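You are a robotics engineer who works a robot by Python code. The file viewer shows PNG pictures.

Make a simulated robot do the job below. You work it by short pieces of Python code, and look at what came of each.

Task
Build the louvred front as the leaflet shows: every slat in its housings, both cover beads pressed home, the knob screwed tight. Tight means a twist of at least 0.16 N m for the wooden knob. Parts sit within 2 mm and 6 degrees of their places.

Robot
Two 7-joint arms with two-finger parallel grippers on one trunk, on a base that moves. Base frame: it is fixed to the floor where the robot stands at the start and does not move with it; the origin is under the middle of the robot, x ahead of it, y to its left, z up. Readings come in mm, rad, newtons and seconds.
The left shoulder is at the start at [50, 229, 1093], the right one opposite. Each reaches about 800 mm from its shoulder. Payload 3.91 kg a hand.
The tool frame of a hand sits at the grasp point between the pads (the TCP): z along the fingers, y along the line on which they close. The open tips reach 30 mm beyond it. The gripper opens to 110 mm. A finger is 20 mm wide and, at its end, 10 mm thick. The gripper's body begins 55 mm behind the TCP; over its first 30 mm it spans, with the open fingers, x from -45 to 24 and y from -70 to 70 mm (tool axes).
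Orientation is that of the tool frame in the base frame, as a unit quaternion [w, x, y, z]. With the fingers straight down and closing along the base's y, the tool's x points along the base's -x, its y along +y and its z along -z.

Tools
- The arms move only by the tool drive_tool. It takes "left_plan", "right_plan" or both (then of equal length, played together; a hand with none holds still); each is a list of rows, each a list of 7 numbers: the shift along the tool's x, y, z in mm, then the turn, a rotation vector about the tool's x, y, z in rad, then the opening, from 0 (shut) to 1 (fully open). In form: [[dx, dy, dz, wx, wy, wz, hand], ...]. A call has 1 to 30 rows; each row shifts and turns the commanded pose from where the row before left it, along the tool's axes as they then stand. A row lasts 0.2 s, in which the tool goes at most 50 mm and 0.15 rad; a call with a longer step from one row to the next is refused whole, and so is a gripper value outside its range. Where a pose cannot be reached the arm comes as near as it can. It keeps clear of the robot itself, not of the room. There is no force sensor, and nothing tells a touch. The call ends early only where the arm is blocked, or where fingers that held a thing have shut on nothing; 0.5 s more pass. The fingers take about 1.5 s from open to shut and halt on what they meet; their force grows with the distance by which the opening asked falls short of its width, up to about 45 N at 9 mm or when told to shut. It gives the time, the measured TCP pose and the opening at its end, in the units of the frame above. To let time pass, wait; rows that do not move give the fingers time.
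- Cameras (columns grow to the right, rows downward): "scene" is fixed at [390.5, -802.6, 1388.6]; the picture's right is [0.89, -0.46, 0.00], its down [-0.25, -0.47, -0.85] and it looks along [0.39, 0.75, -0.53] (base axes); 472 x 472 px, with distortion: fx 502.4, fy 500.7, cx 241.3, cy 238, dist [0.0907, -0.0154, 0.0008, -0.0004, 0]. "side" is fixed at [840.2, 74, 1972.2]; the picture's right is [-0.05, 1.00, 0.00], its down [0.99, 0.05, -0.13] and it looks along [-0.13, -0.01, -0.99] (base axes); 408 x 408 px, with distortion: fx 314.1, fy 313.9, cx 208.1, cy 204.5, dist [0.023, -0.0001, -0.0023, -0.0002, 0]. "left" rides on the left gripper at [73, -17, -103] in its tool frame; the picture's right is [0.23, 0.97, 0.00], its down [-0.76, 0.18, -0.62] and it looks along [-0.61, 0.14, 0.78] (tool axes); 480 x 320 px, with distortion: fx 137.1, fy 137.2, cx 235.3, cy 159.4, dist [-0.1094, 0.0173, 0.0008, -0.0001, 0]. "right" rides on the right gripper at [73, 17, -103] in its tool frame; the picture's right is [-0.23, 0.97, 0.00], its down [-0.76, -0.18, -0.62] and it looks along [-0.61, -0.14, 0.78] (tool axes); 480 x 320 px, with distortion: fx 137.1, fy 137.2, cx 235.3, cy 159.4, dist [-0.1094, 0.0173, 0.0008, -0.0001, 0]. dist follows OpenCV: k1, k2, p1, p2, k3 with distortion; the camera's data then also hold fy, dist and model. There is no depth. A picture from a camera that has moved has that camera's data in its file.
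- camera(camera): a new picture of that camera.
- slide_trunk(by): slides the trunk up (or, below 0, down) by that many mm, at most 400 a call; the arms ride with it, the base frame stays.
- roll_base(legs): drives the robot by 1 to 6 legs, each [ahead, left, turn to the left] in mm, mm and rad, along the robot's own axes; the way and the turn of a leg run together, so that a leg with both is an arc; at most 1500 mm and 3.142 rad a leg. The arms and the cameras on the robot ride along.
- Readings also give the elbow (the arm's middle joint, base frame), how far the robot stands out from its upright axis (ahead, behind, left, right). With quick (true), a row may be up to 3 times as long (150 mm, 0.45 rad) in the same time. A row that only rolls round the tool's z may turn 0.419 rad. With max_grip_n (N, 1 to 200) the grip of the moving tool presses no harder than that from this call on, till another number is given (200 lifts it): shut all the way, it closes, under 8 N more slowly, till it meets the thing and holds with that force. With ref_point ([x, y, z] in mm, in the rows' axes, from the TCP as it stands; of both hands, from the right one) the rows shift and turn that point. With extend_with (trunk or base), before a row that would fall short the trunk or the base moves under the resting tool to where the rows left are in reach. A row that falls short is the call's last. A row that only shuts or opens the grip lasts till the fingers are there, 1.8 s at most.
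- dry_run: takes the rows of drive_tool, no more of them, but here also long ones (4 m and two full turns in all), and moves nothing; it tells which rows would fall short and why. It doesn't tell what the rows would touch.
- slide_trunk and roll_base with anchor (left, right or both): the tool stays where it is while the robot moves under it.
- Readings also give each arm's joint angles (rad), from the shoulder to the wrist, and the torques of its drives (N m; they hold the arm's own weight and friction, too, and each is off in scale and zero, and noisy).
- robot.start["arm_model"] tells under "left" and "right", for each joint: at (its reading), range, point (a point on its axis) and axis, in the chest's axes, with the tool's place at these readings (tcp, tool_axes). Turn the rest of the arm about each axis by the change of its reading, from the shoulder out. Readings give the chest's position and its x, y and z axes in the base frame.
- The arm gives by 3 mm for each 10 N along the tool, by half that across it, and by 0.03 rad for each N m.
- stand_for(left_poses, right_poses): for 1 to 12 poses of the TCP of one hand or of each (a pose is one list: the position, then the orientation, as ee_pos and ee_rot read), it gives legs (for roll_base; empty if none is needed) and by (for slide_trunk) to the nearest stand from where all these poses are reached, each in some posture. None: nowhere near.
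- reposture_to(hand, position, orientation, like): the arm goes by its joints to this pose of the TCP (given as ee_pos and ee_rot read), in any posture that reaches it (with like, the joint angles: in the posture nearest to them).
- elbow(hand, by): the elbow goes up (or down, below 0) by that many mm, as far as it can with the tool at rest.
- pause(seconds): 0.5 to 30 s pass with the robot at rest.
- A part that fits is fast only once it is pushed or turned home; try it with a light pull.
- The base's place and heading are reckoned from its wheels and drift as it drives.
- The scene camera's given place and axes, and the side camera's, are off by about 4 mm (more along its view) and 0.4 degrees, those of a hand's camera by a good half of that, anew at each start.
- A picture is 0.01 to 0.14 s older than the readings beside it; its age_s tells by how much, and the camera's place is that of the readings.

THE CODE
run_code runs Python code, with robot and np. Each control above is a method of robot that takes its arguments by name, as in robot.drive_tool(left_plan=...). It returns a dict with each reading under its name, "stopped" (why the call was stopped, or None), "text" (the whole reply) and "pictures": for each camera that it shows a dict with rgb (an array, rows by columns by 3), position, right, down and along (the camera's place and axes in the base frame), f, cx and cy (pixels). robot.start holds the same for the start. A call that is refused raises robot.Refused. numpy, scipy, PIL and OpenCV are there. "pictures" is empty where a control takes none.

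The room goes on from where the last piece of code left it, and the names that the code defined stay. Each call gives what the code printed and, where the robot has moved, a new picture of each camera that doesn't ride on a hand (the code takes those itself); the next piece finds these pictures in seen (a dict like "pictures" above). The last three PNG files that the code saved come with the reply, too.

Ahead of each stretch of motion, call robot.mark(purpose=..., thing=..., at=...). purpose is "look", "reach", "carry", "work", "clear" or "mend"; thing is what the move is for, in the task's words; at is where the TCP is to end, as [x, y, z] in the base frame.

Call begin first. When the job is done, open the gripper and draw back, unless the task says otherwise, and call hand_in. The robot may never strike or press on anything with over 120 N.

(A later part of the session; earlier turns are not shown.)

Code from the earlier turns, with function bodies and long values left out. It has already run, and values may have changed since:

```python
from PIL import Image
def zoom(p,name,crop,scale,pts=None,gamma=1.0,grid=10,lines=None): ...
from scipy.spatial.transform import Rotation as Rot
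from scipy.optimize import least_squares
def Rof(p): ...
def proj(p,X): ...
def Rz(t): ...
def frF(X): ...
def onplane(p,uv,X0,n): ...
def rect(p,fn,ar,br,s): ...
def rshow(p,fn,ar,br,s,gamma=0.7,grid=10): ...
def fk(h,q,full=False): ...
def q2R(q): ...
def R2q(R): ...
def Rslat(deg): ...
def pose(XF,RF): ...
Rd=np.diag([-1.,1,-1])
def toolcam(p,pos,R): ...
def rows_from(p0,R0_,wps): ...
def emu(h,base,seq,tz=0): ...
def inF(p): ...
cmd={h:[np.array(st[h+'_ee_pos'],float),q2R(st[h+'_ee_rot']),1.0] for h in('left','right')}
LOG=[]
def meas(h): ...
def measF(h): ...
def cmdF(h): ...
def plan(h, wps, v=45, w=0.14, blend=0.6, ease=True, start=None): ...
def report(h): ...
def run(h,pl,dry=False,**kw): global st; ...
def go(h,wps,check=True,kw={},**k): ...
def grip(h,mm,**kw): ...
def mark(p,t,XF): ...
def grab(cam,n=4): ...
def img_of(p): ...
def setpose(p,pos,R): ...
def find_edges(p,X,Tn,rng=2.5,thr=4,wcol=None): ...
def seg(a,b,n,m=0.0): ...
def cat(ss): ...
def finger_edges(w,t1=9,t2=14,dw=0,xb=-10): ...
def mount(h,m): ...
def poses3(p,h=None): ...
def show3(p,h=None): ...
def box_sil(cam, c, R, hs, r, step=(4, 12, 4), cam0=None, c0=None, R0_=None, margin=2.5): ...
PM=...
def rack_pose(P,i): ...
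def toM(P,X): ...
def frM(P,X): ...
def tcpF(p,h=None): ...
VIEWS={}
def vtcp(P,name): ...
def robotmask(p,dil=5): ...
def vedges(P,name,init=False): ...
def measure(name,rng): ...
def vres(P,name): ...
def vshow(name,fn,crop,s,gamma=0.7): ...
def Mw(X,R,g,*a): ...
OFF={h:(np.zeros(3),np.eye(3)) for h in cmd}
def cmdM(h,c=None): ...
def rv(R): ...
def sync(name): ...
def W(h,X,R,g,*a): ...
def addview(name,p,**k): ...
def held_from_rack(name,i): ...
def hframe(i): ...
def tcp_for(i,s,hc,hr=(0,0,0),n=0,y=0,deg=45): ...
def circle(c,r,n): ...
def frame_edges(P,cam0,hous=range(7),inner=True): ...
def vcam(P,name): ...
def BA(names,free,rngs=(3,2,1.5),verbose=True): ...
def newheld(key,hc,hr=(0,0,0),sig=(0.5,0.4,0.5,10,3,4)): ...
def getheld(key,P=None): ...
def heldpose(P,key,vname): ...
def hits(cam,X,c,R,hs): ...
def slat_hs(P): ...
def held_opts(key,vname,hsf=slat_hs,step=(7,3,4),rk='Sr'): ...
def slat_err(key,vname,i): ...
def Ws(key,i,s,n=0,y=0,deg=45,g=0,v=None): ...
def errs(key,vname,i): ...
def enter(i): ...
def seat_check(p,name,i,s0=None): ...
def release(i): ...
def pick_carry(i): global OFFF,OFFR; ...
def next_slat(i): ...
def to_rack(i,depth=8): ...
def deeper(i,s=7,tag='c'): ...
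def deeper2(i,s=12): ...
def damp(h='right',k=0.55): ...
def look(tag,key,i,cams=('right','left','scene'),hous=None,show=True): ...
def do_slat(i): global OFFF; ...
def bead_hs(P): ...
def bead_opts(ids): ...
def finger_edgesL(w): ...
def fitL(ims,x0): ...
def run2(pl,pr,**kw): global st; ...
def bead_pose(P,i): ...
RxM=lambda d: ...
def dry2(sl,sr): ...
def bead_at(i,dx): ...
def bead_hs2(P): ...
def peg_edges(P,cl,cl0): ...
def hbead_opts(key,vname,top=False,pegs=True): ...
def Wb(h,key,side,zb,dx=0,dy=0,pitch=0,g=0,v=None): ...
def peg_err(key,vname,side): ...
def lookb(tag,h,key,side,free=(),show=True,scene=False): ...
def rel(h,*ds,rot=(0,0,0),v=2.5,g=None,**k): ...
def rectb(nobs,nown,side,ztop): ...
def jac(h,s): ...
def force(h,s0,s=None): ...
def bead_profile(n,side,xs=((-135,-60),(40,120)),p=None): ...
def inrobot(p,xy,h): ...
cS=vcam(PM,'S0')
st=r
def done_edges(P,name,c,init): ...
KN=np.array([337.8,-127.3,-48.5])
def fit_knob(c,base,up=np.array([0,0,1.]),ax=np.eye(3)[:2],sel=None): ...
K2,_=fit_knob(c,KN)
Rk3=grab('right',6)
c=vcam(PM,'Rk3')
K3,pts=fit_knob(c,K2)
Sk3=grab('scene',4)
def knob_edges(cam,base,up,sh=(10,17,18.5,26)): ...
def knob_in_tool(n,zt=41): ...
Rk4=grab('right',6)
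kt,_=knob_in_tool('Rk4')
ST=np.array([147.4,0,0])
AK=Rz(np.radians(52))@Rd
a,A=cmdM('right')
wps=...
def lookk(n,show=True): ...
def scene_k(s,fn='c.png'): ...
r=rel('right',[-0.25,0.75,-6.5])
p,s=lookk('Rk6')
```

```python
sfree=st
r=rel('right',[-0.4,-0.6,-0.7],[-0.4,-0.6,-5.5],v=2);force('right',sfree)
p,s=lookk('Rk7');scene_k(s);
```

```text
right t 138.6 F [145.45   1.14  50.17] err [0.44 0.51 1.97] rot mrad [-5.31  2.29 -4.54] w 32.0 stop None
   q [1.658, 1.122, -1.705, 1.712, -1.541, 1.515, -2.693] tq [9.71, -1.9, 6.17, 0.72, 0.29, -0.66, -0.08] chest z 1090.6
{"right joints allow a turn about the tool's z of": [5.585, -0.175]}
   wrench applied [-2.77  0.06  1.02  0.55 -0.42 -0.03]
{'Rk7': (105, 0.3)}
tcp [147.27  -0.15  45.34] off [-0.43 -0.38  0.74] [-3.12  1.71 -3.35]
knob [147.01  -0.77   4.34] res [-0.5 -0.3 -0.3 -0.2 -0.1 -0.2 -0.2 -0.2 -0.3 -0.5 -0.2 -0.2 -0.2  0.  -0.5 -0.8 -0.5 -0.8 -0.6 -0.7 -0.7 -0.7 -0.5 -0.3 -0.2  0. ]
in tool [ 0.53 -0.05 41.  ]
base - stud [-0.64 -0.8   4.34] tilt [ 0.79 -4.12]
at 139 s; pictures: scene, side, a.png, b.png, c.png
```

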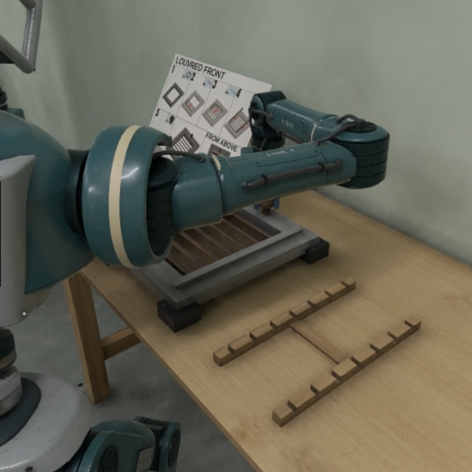

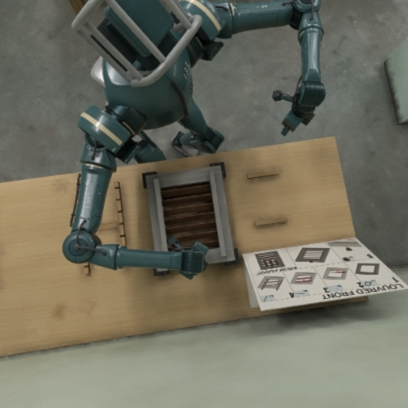

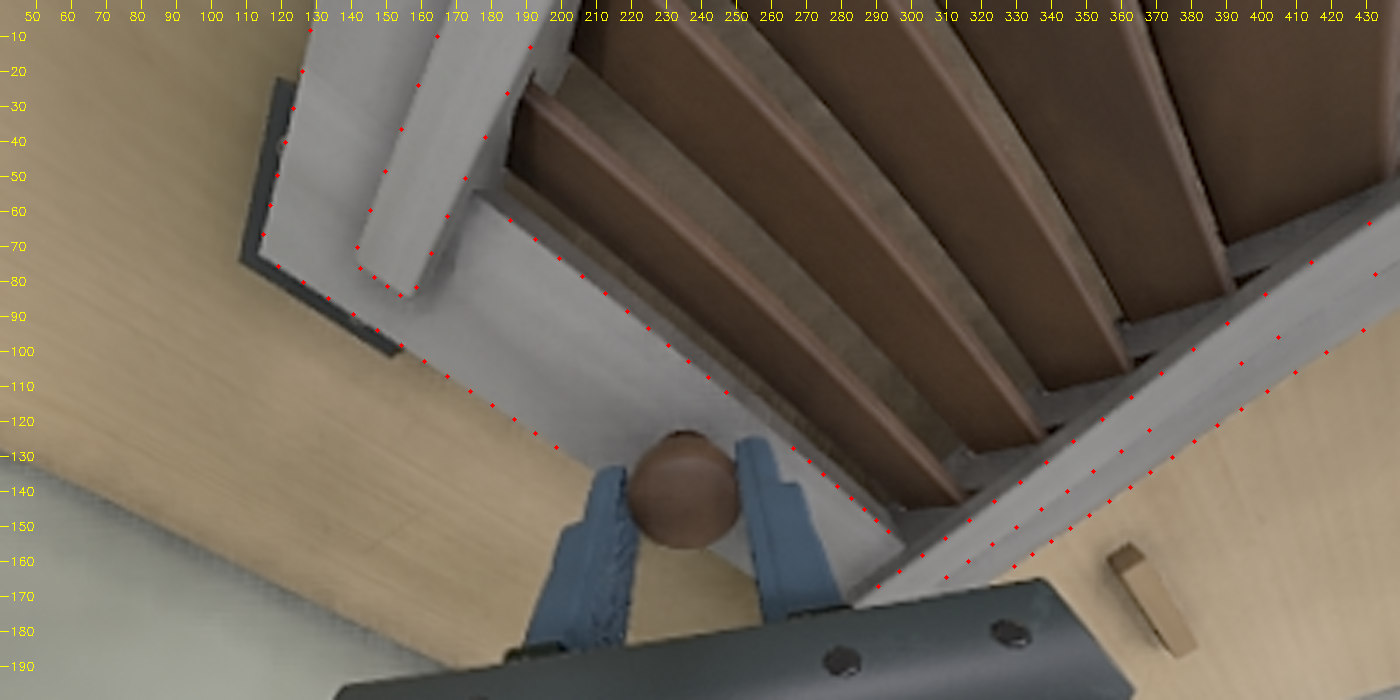

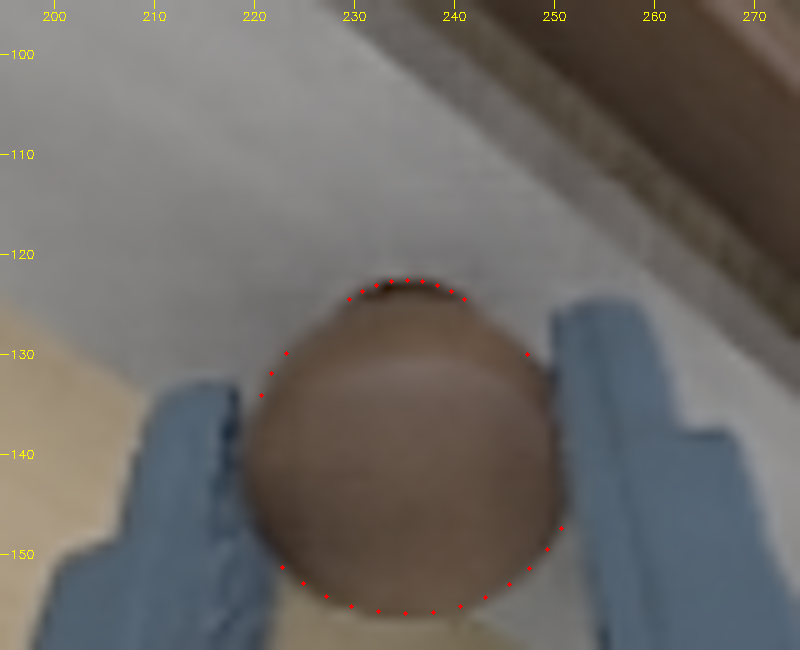

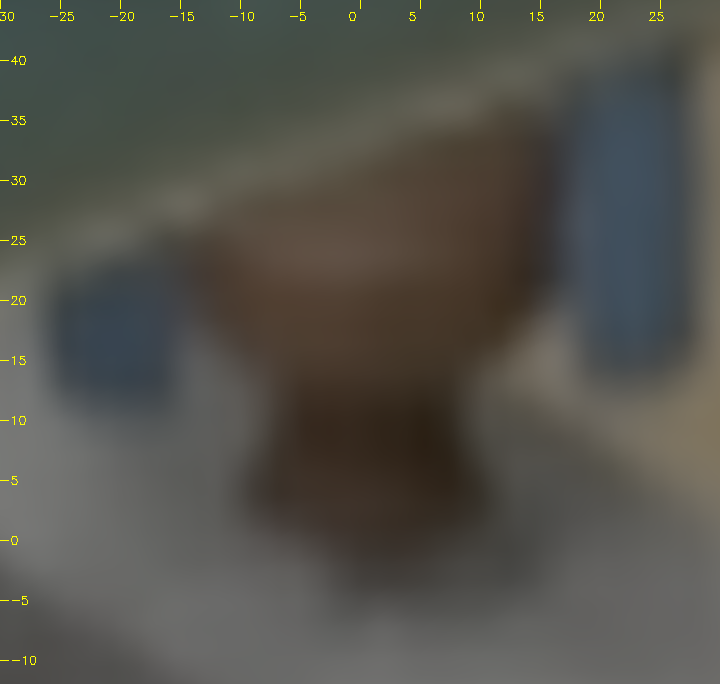

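```python
def force3(h,s0,s=None,arm=0.036):
    s=s or st;d=np.array(s[h+'_joint torques'])-s0;w=1/np.array([.5,.5,.35,.35,.08,.08,.06]);J=jac(h,s)
    Jp=J[:,:3]+np.cross(J[:,3:],[0,0,-arm]);M_=np.c_[Jp,J[:,5]]
    f=np.linalg.lstsq(M_*w[:,None],d*w,rcond=None)[0];print('   F applied',f[:3],'Mz',round(f[3],3));return f
tq0=(np.array(VIEWS['Rk5']['p']['st']['right_joint torques'])+VIEWS['Rk6']['p']['st']['right_joint torques'])/2
f=force3('right',tq0)
d=np.clip(-f[:2]*0.12,-0.4,0.4)
r=rel('right',[d[0],d[1],-4],v=2);force3('right',tq0)
p,s=lookk('Rk8');scene_k(s);
```

```text
F applied [-0.57  2.69 -0.11] Mz 0.002
right t 139.4 F [145.43   1.04  50.17] err [0.35 0.74 5.97] rot mrad [-0.87  1.8  -4.53] w 32.0 stop None
   q [1.655, 1.124, -1.703, 1.712, -1.543, 1.513, -2.695] tq [6.29, -0.98, 3.7, 0.75, 0.09, -0.46, -0.02] chest z 1091.1
{"right joints allow a turn about the tool's z of": [5.585, -0.175]}
   F applied [ 0.05  1.61 -7.69] Mz -0.052
{'Rk8': (105, 0.32)}
tcp [147.29  -0.22  45.33] off [-0.48 -0.12  4.73] [-2.58  1.73 -3.72]
knob [147.05  -0.85   4.34] res [-0.5 -0.3 -0.3 -0.2 -0.1 -0.2 -0.1 -0.2 -0.3 -0.6 -0.1 -0.2 -0.2 -0.2  0.1 -0.5 -0.8 -0.5 -0.8 -0.6 -0.8 -0.8 -0.7 -0.5 -0.3 -0.2  0. ]
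in tool [ 0.55 -0.09 41.  ]
base - stud [-0.63 -0.84  4.34] tilt [ 0.76 -3.58]
at 139 s; pictures: scene, side, a.png, b.png, c.png
```

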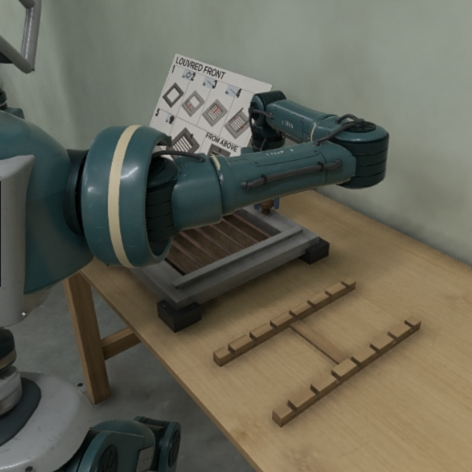

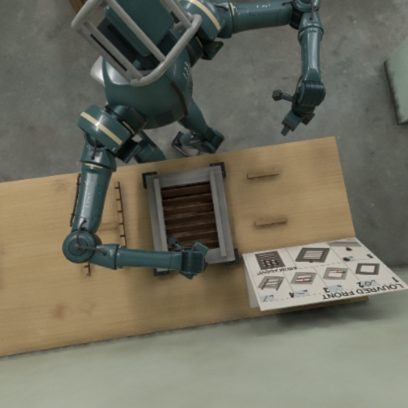

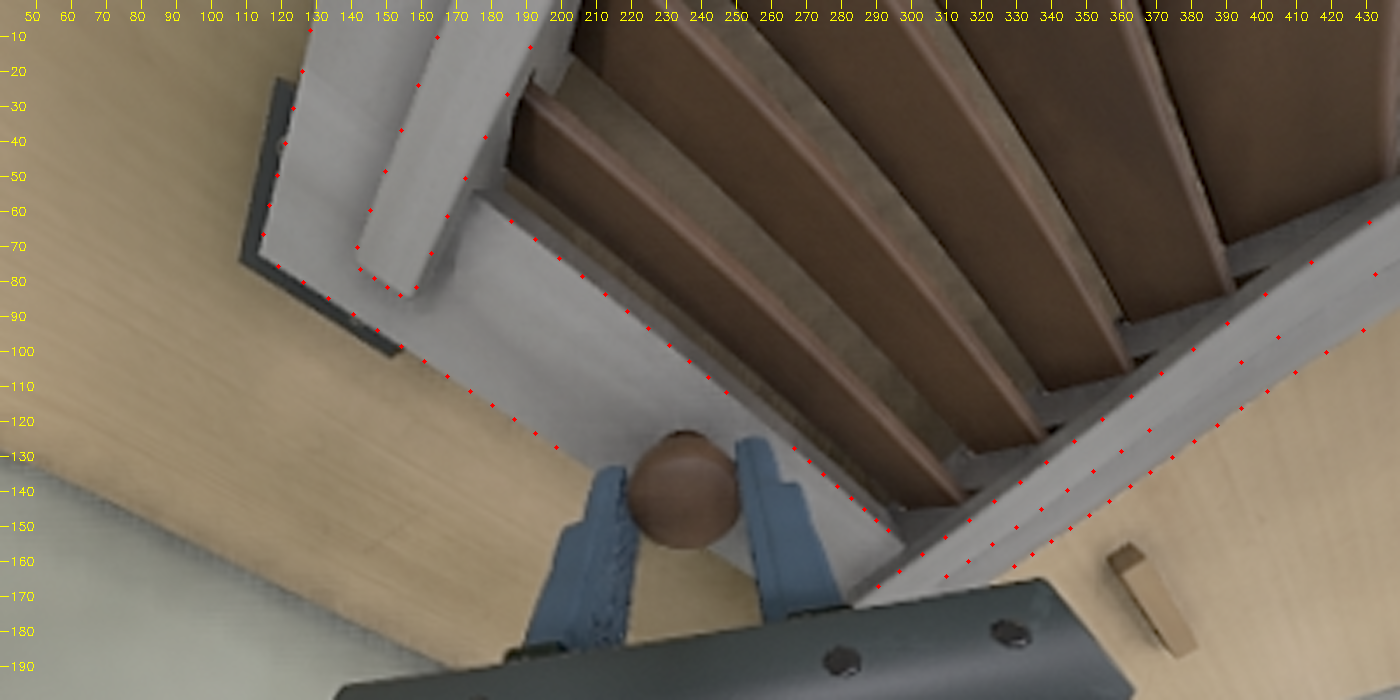

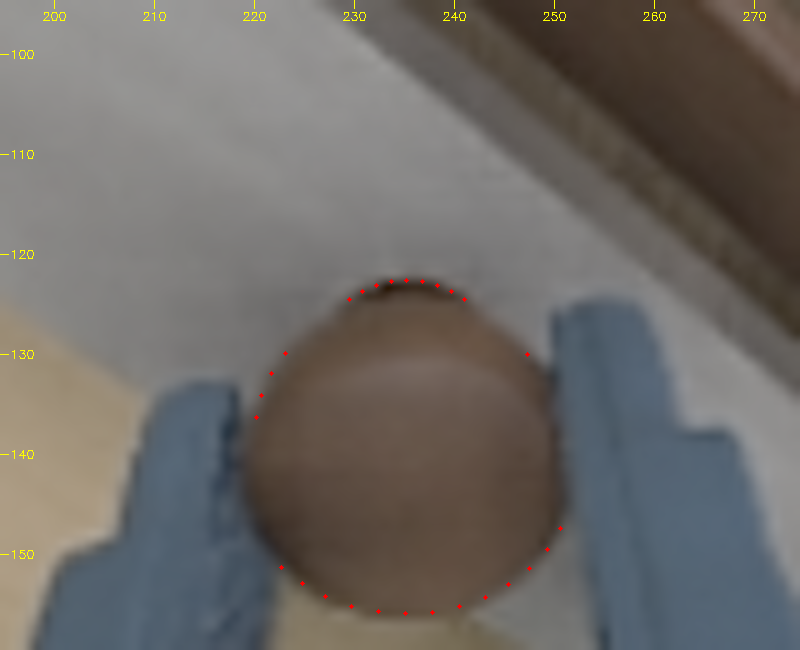

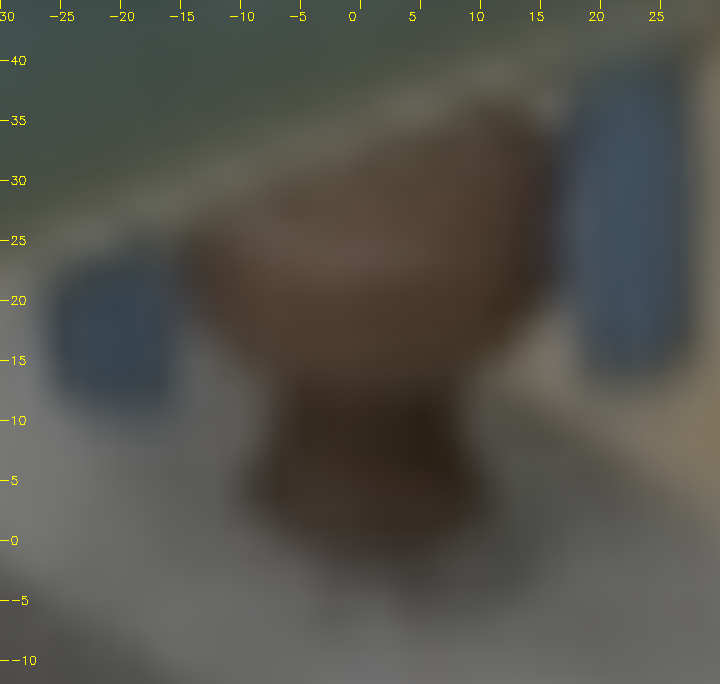

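```python
def roll(h,angs,g=None,**kw):
    global st
    g0=cmd[h][2] if g is None else g/110
    rows=[[0,0,0,0,0,float(a),float(g0)] for a in angs]
    r=robot.drive_tool(**{h+'_plan':rows},**kw); st=r
    cmd[h]=[cmd[h][0],cmd[h][1]@Rz(float(np.sum(angs))),g0]
    LOG.append((h,list(cmd[h]),{k:v for k,v in r.items() if k!='pictures'}))
    report(h); print('   base pos',st[h+'_ee_pos'])
    if r['stopped']: print(r['text'])
    return r
report('right')
mark('work','knob',frM(PM,np.array([147.4,0,41.])))
roll('right',[0.12,0.25,0.33,0.33,0.33,0.33,0.33,0.33,0.25,0.12],max_grip_n=14)
force3('right',tq0)
s=grab('scene',4);scene_k(s)
p=grab('right',3);zoom(p,'b.png',(140,40,340,200),5,gamma=0.7)
```

```text
right t 139.4 F [145.43   1.04  50.17] err [0.35 0.74 5.97] rot mrad [-0.87  1.8  -4.53] w 32.0 stop None
   q [1.655, 1.124, -1.703, 1.712, -1.543, 1.513, -2.695] tq [6.29, -0.98, 3.7, 0.75, 0.09, -0.46, -0.02] chest z 1091.1
right t 141.8 F [144.1   -0.01  49.57] err [-0.98 -0.32  5.37] rot mrad [-1.75  3.11 -1.67] w 32.3 stop None
   q [1.651, 1.127, -1.702, 1.716, -1.545, 1.51, 0.021] tq [7.55, -1.73, 4.67, -0.01, -0.06, -0.67, 0.01] chest z 1092.1
   base pos [880.6, 29.1, 894.6]
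   F applied [ 0.99  2.45 -5.39] Mz -0.088
at 142 s; pictures: scene, side, c.png, b.png
```

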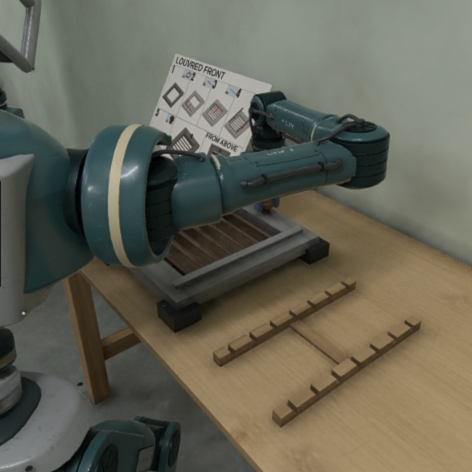

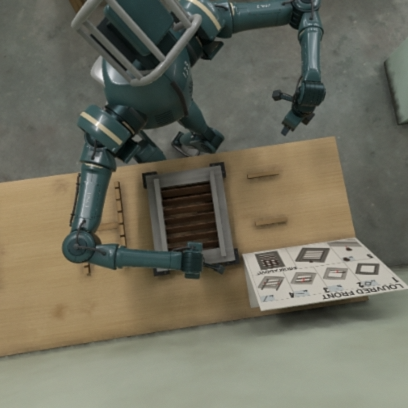

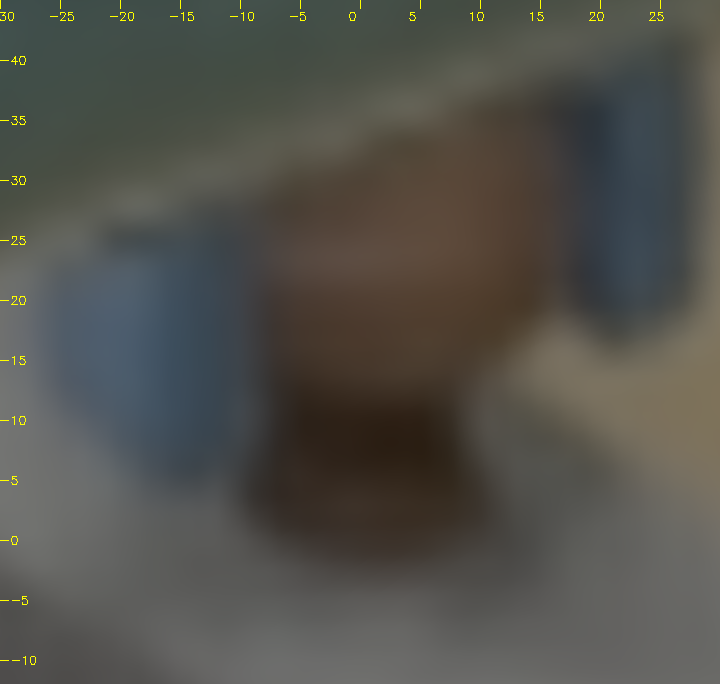

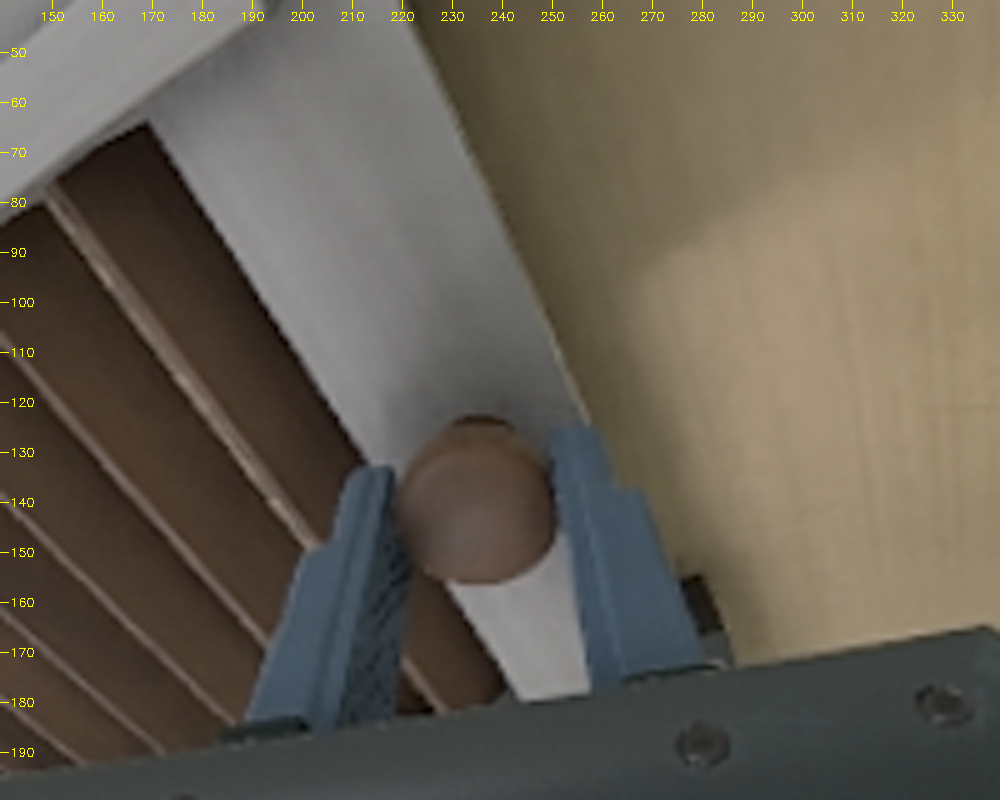

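```python
roll('right',[0.12,0.25,0.33,0.33,0.33,0.33,0.33,0.3,0.22,0.12])
force3('right',tq0)
s=grab('scene',4);scene_k(s)
p=grab('right',3);zoom(p,'b.png',(140,40,340,200),5,gamma=0.7)
print(st['text'])
```

```text
right t 144.1 F [144.49   0.93  47.87] err [-0.59  0.62  3.67] rot mrad [-0.5   6.71  1.17] w 32.3 stop None
   q [1.665, 1.122, -1.724, 1.71, -1.536, 1.499, 2.679] tq [7.95, -0.87, 4.58, -0.17, -0.55, -0.66, -0.02] chest z 1092.5
   base pos [880.8, 30.1, 892.9]
   F applied [ 2.99  1.9  -5.46] Mz -0.049
time: 144.1
left_ee_pos: [406.3, 336.1, 957.1]
left_ee_rot: [-0.001, -0.458, 0.889, 0.002]
left_width: 69.7
left_joint angles: [1.546, 0.859, -1.365, 1.862, -1.534, 1.758, -2.149]
left_joint torques: [18.16, 1.83, 6.54, -2.32, 0.18, -0.08, 0.0]
left_elbow: [114.2, 328.2, 1089.9]
right_ee_pos: [880.8, 30.1, 892.9]
right_ee_rot: [0.002, 0.844, -0.536, -0.001]
right_width: 32.3
right_joint angles: [1.665, 1.122, -1.724, 1.71, -1.536, 1.499, 2.679]
right_joint torques: [7.95, -0.87, 4.58, -0.17, -0.55, -0.66, -0.02]
right_elbow: [853.7, -266.9, 1104.3]
right joints allow a turn about the tool's z of: [0.175, -5.585]
trunk travel left (down, up): [-311.0, 192.0]
robot x, y, heading: [328.4, -153.3, 0.963]
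stands out: [522.0, 295.0, 517.0, 563.0]
chest position: [329.6, -149.2, 1092.5]
chest axes: [[0.57, 0.8216, 0.0009], [-0.8216, 0.57, -0.0005], [-0.0009, -0.0005, 1.0]]
at 144 s; pictures: scene, side, c.png, b.png
```

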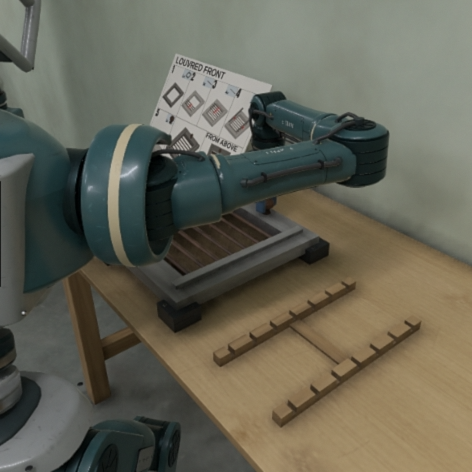

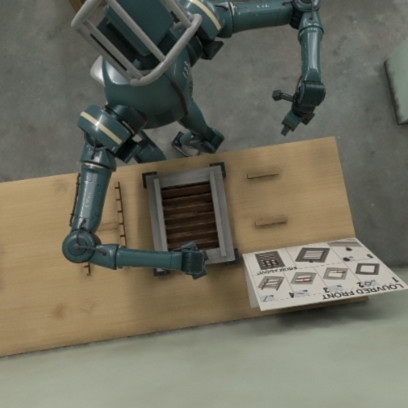

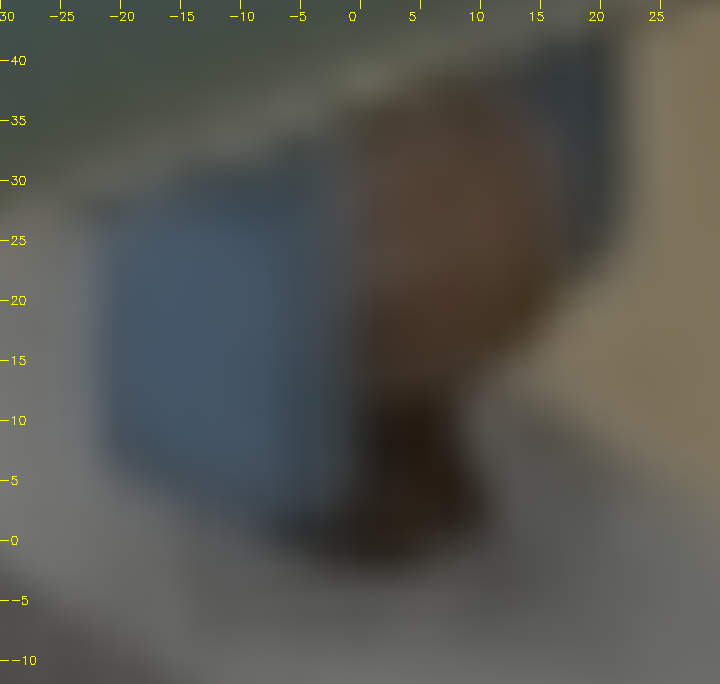

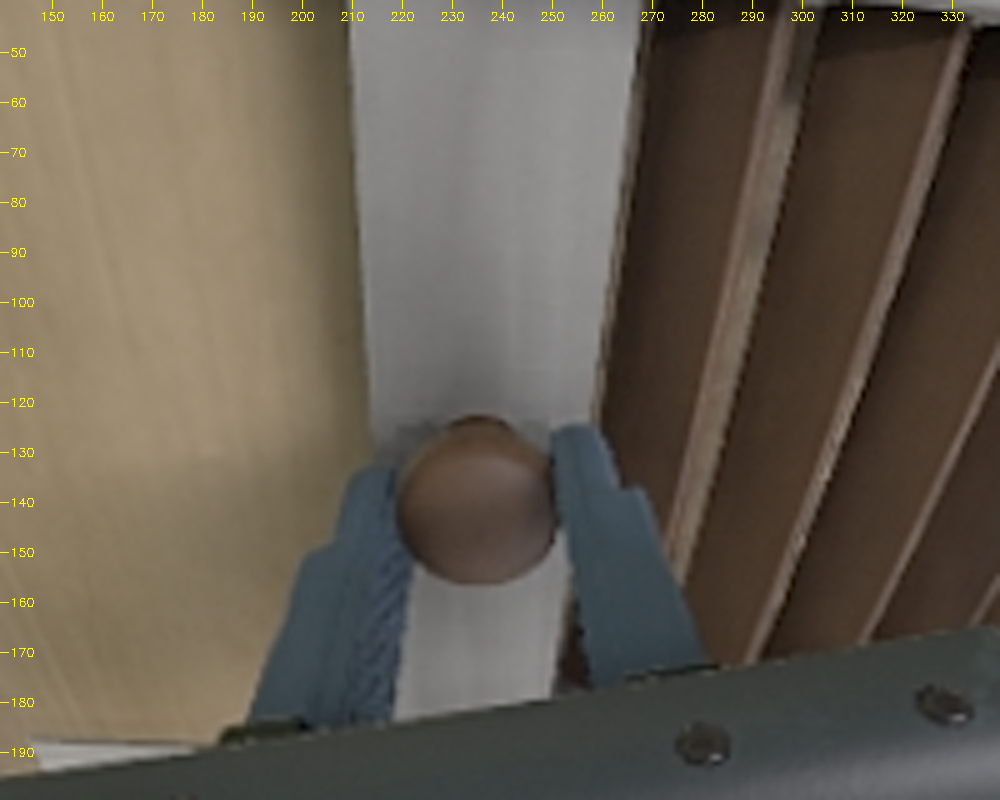

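```python
p,s=lookk('k_t1'); scene_k(s)
print(cmdM('right'))
```

```text
{'k_t1': (99, 0.49)}
tcp [147.78  -0.22  44.48] off [ 0.02 -0.13  3.88] [-4.05  3.6  13.11]
knob [147.42  -0.57   3.48] res [-0.3 -0.4 -0.3 -0.4 -0.3 -0.4 -0.4 -0.6 -0.9 -0.4 -0.4  1.   0.7  0.1 -0.7 -0.4 -0.8 -0.8 -0.9 -0.6 -0.4 -0.6 -0.5 -0.5 -0.4 -0.2  0.2  0.5  0.8]
in tool [ 0.06  0.35 41.  ]
base - stud [ 0.39 -1.15  3.49] tilt [-1.06 -5.04]
(array([147.76,  -0.09,  40.6 ]), array([[ 0.24, -0.97,  0.  ],
       [-0.97, -0.24, -0.  ],
       [ 0.  , -0.  , -1.  ]]))
at 144 s; pictures: a.png, b.png, c.png
```

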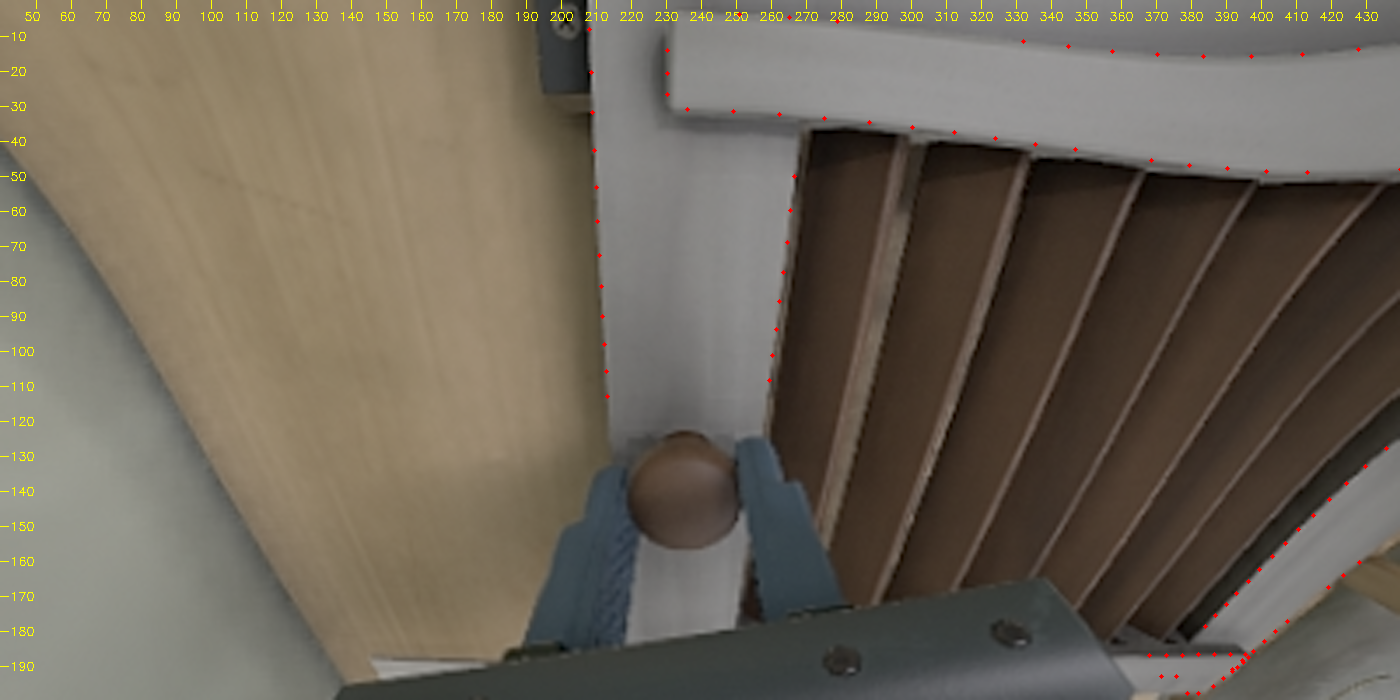

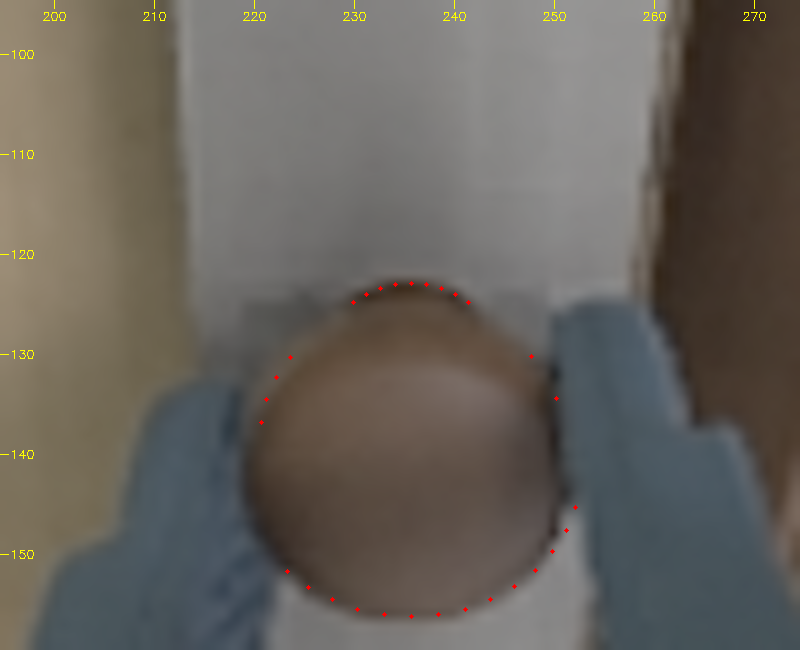

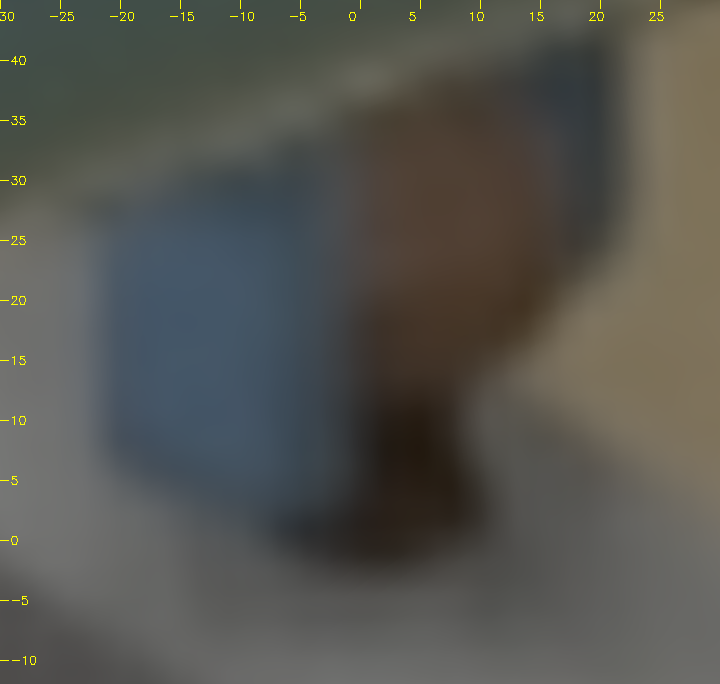

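```python
def rows_do(h,rows,**kw):
    global st
    rows=[[float(x) for x in r] for r in rows]
    r=robot.drive_tool(**{h+'_plan':rows},**kw); st=r
    p,R,g=cmd[h]
    for w in rows:
        p=p+R@np.array(w[:3]);R=R@Rot.from_rotvec(w[3:6]).as_matrix();g=w[6]
    cmd[h]=[p,R,g]
    LOG.append((h,list(cmd[h]),{k:v for k,v in r.items() if k!='pictures'}))
    report(h); print('   base pos',st[h+'_ee_pos'])
    if r['stopped']: print(r['text'])
    return r
def prof(total,mx=0.41):
    n=int(np.ceil(abs(total)/mx+1.0)); w=np.ones(n); w[0]=w[-1]=0.5
    return list(total*w/w.sum())
s_prev=s
go_=46/110
rows=[[0,0,0,0,0,0,go_]]+[[0,0,0,0,0,a,go_] for a in prof(-5.38)]
print(np.round(prof(-5.38),3))
rows_do('right',rows)
force3('right',tq0)
p,s=lookk('k_t2'); 
a=np.hstack([scene_k(s_prev,None),scene_k(s,None)]);Image.fromarray(a).save('c.png')
```

```text
[-0.19 -0.38 -0.38 -0.38 -0.38 -0.38 -0.38 -0.38 -0.38 -0.38 -0.38 -0.38 -0.38 -0.38 -0.19]
right t 147.9 F [145.2    0.38  45.47] err [0.11 0.07 1.27] rot mrad [ 4.76  3.89 -2.82] w 46.4 stop None
   q [1.681, 1.126, -1.745, 1.714, -1.532, 1.487, -2.702] tq [9.5, -1.42, 5.84, -0.03, 0.04, -0.03, -0.01] chest z 1090.2
   base pos [881.6, 29.7, 890.5]
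   F applied [-0.06 -0.16  0.63] Mz -0.065
{'k_t2': (98, 0.37)}
tcp [147.88  -0.58  41.52] off [ 0.12 -0.49  0.92] [ 4.15  3.21 -3.5 ]
knob [147.71   0.56   0.52] res [-0.3 -0.3 -0.2 -0.   0.1 -0.1 -0.5 -0.7 -0.7 -0.6 -0.4 -0.2 -0.2 -0.4 -0.1 -0.5 -1.2 -0.9 -1.1 -1.1 -1.2 -1.2 -1.  -1.1 -1.  -1.1 -1.  -0.6 -0.3 -0.1 -0.1]
in tool [-0.71  0.73 41.  ]
base - stud [-0.09 -0.93  0.51] tilt [-0.7   3.15]
at 148 s; pictures: scene, side, a.png, b.png, c.png
```

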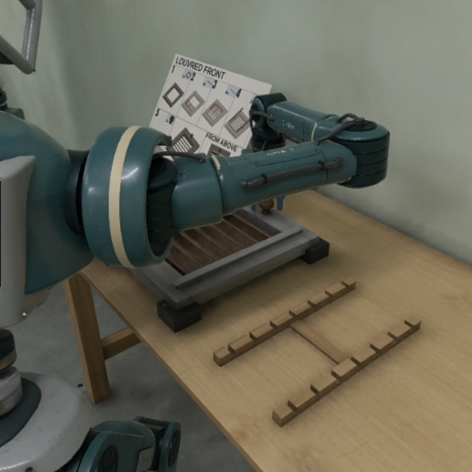

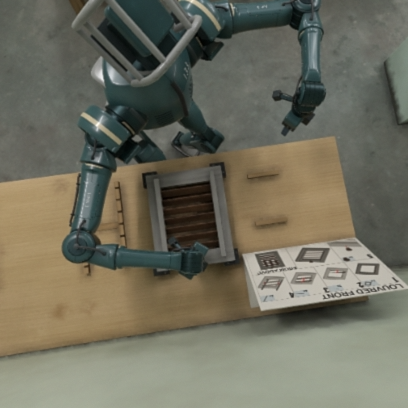

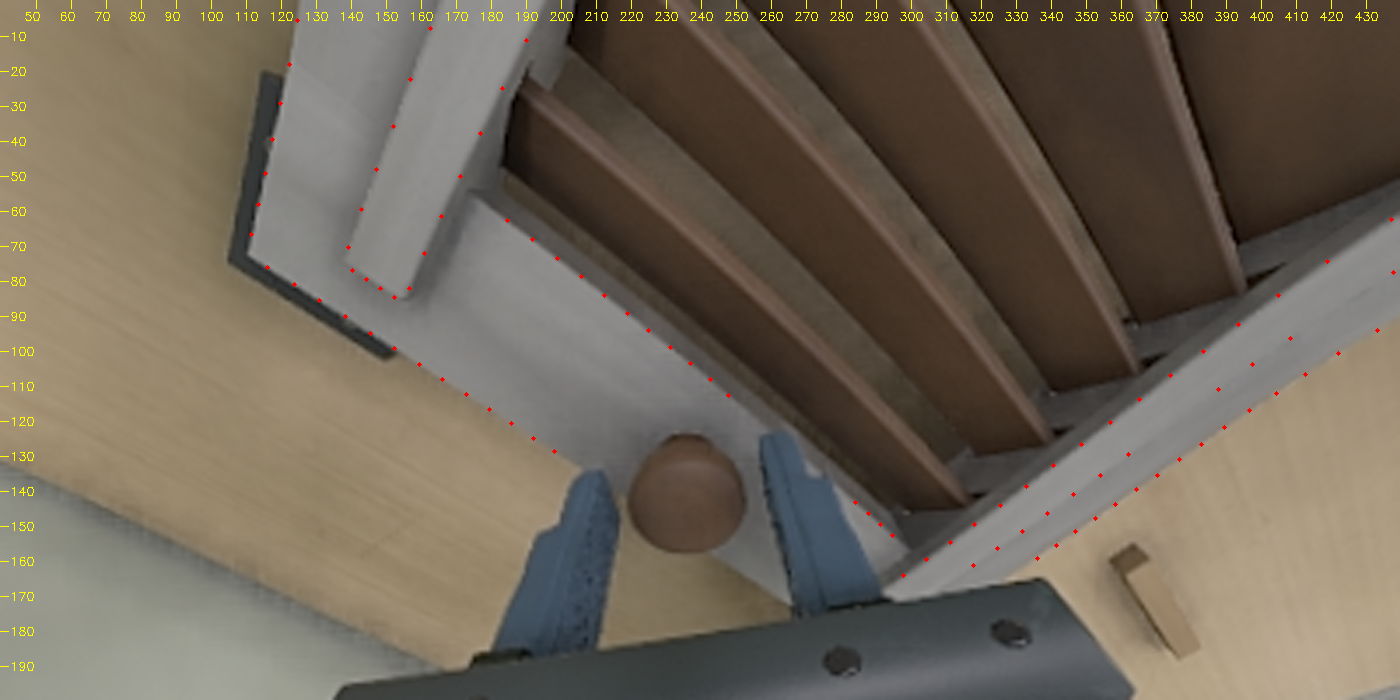

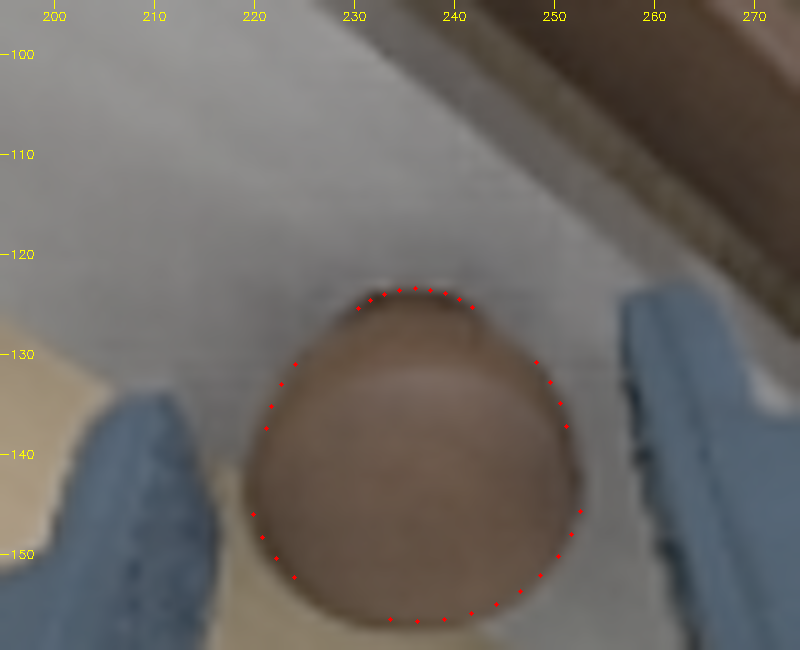

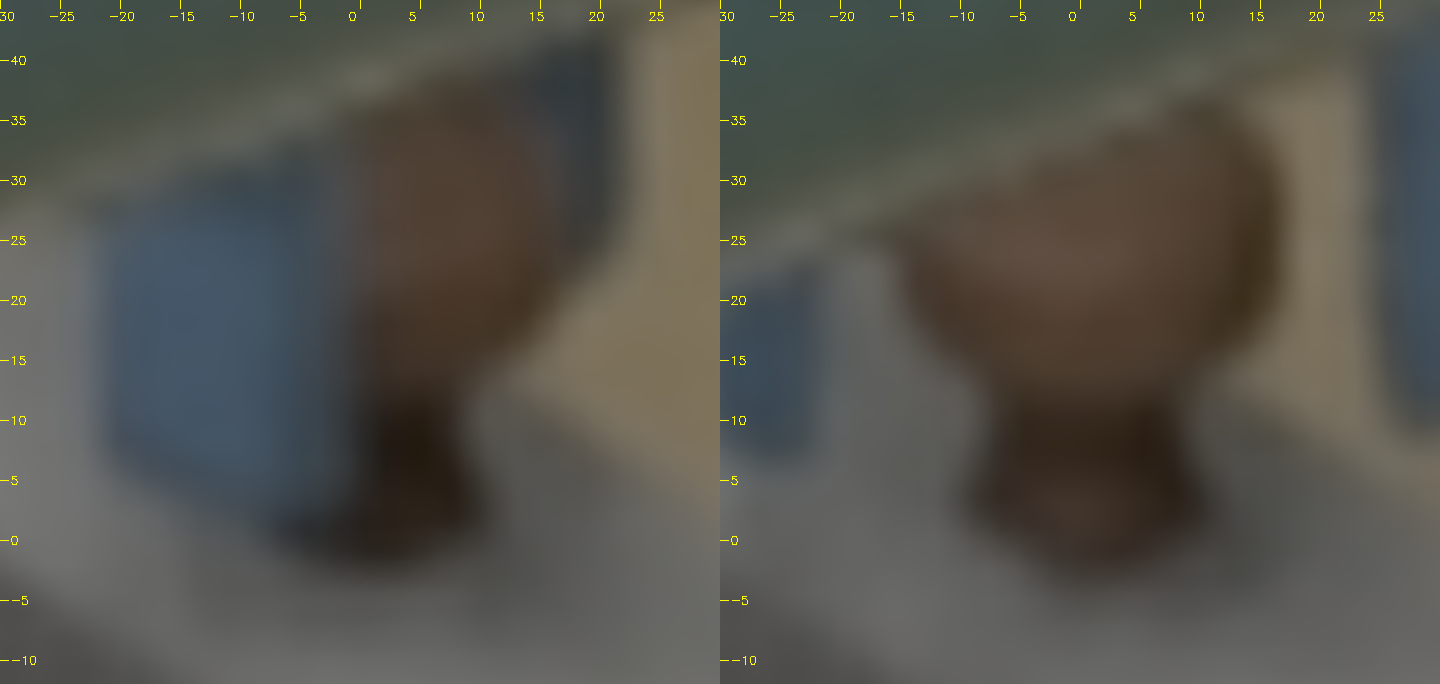

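```python
tq1=np.array(st['right_joint torques']); s_open1=s; p_open1=p
rows=[[0,0,0,0,0,0,0],[0,0,1.5,0,0,0.14,0]]+[[0,0,0,0,0,a,0] for a in [0.3,0.36,0.36,0.36,0.36,0.36,0.3,0.16]]
rows_do('right',rows,max_grip_n=11)
force3('right',tq1)
s=grab('scene',4);a=np.hstack([scene_k(s_open1,None),scene_k(s,None)]);Image.fromarray(a).save('c.png')
p=grab('right',6);zoom(p,'b.png',(195,95,275,160),10,gamma=0.6); p_s2a=p
```

```text
right t 151.3 F [144.81  -0.56  44.37] err [-0.28 -0.87  1.67] rot mrad [-3.43  2.   -7.53] w 32.4 stop None
   q [1.651, 1.126, -1.716, 1.716, -1.548, 1.499, 0.01] tq [9.05, -2.02, 6.02, 0.51, -0.11, -1.22, 0.02] chest z 1093.3
   base pos [881.4, 28.7, 889.4]
   F applied [ 1.67  4.89 -3.67] Mz -0.021
at 151 s; pictures: scene, side, c.png, b.png
```

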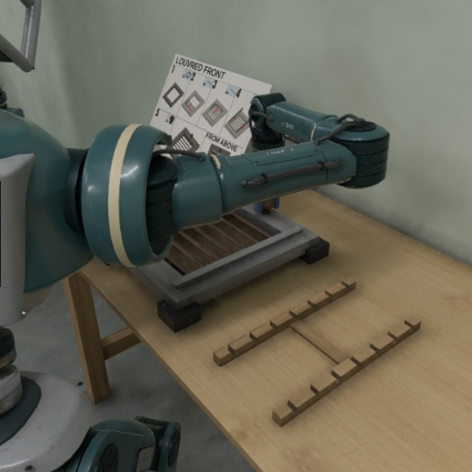

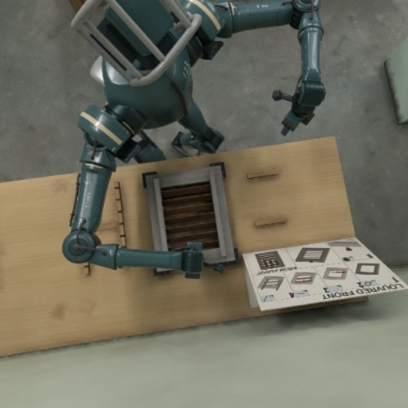

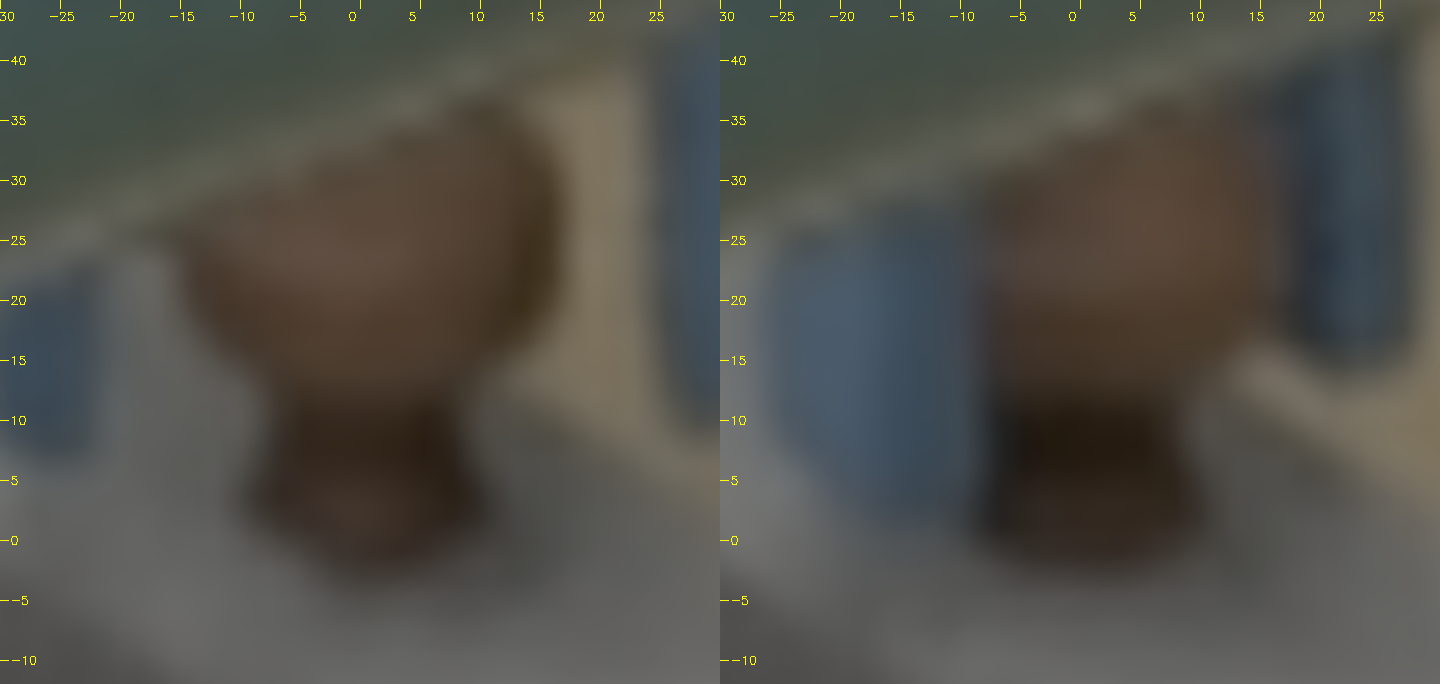

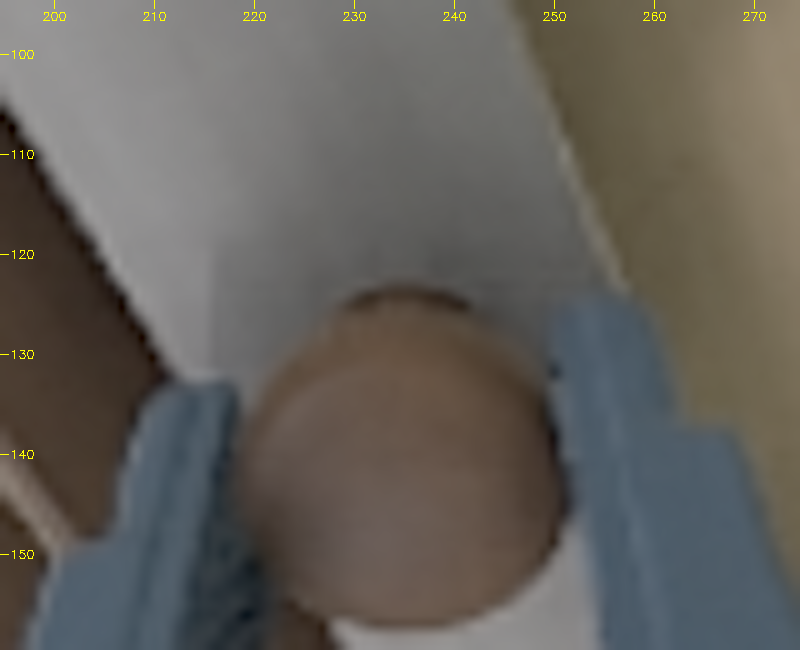

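```python
rows=[[0,0,0,0,0,a,0] for a in [0.14,0.3,0.36,0.36,0.36,0.36,0.36,0.3,0.14]]
rows_do('right',rows)
force3('right',tq1)
p,s=lookk('k_t3'); p_s2b=p
a=np.hstack([scene_k(s_prev,None),scene_k(s,None)]);Image.fromarray(a).save('c.png')
```

```text
right t 153.5 F [143.81   1.07  44.57] err [-1.28  0.76  1.87] rot mrad [-1.93  8.09 -7.73] w 32.5 stop None
   q [1.67, 1.122, -1.735, 1.71, -1.534, 1.492, 2.688] tq [9.24, -0.74, 5.69, -0.75, -0.63, -0.25, -0.01] chest z 1090.4
   base pos [880.1, 30.1, 889.6]
   F applied [ 3.07  0.28 -1.7 ] Mz 0.003
{'k_t3': (104, 0.5)}
tcp [147.79   0.02  40.88] off [0.02 0.11 1.78] [-2.27  7.09 10.82]
knob [147.1    1.36  -0.12] res [-0.7 -0.8 -1.  -0.8 -0.7 -0.9 -1.2 -0.3 -0.3  0.2  0.  -0.6 -1.1 -0.7 -0.9 -0.8 -0.9 -0.5 -0.3 -0.5 -0.4 -0.5 -0.3 -0.3  0.   0.3]
in tool [-1.55  0.11 41.  ]
base - stud [ 0.25 -0.84 -0.12] tilt [-4.56 -3.28]
at 153 s; pictures: scene, side, a.png, b.png, c.png
```

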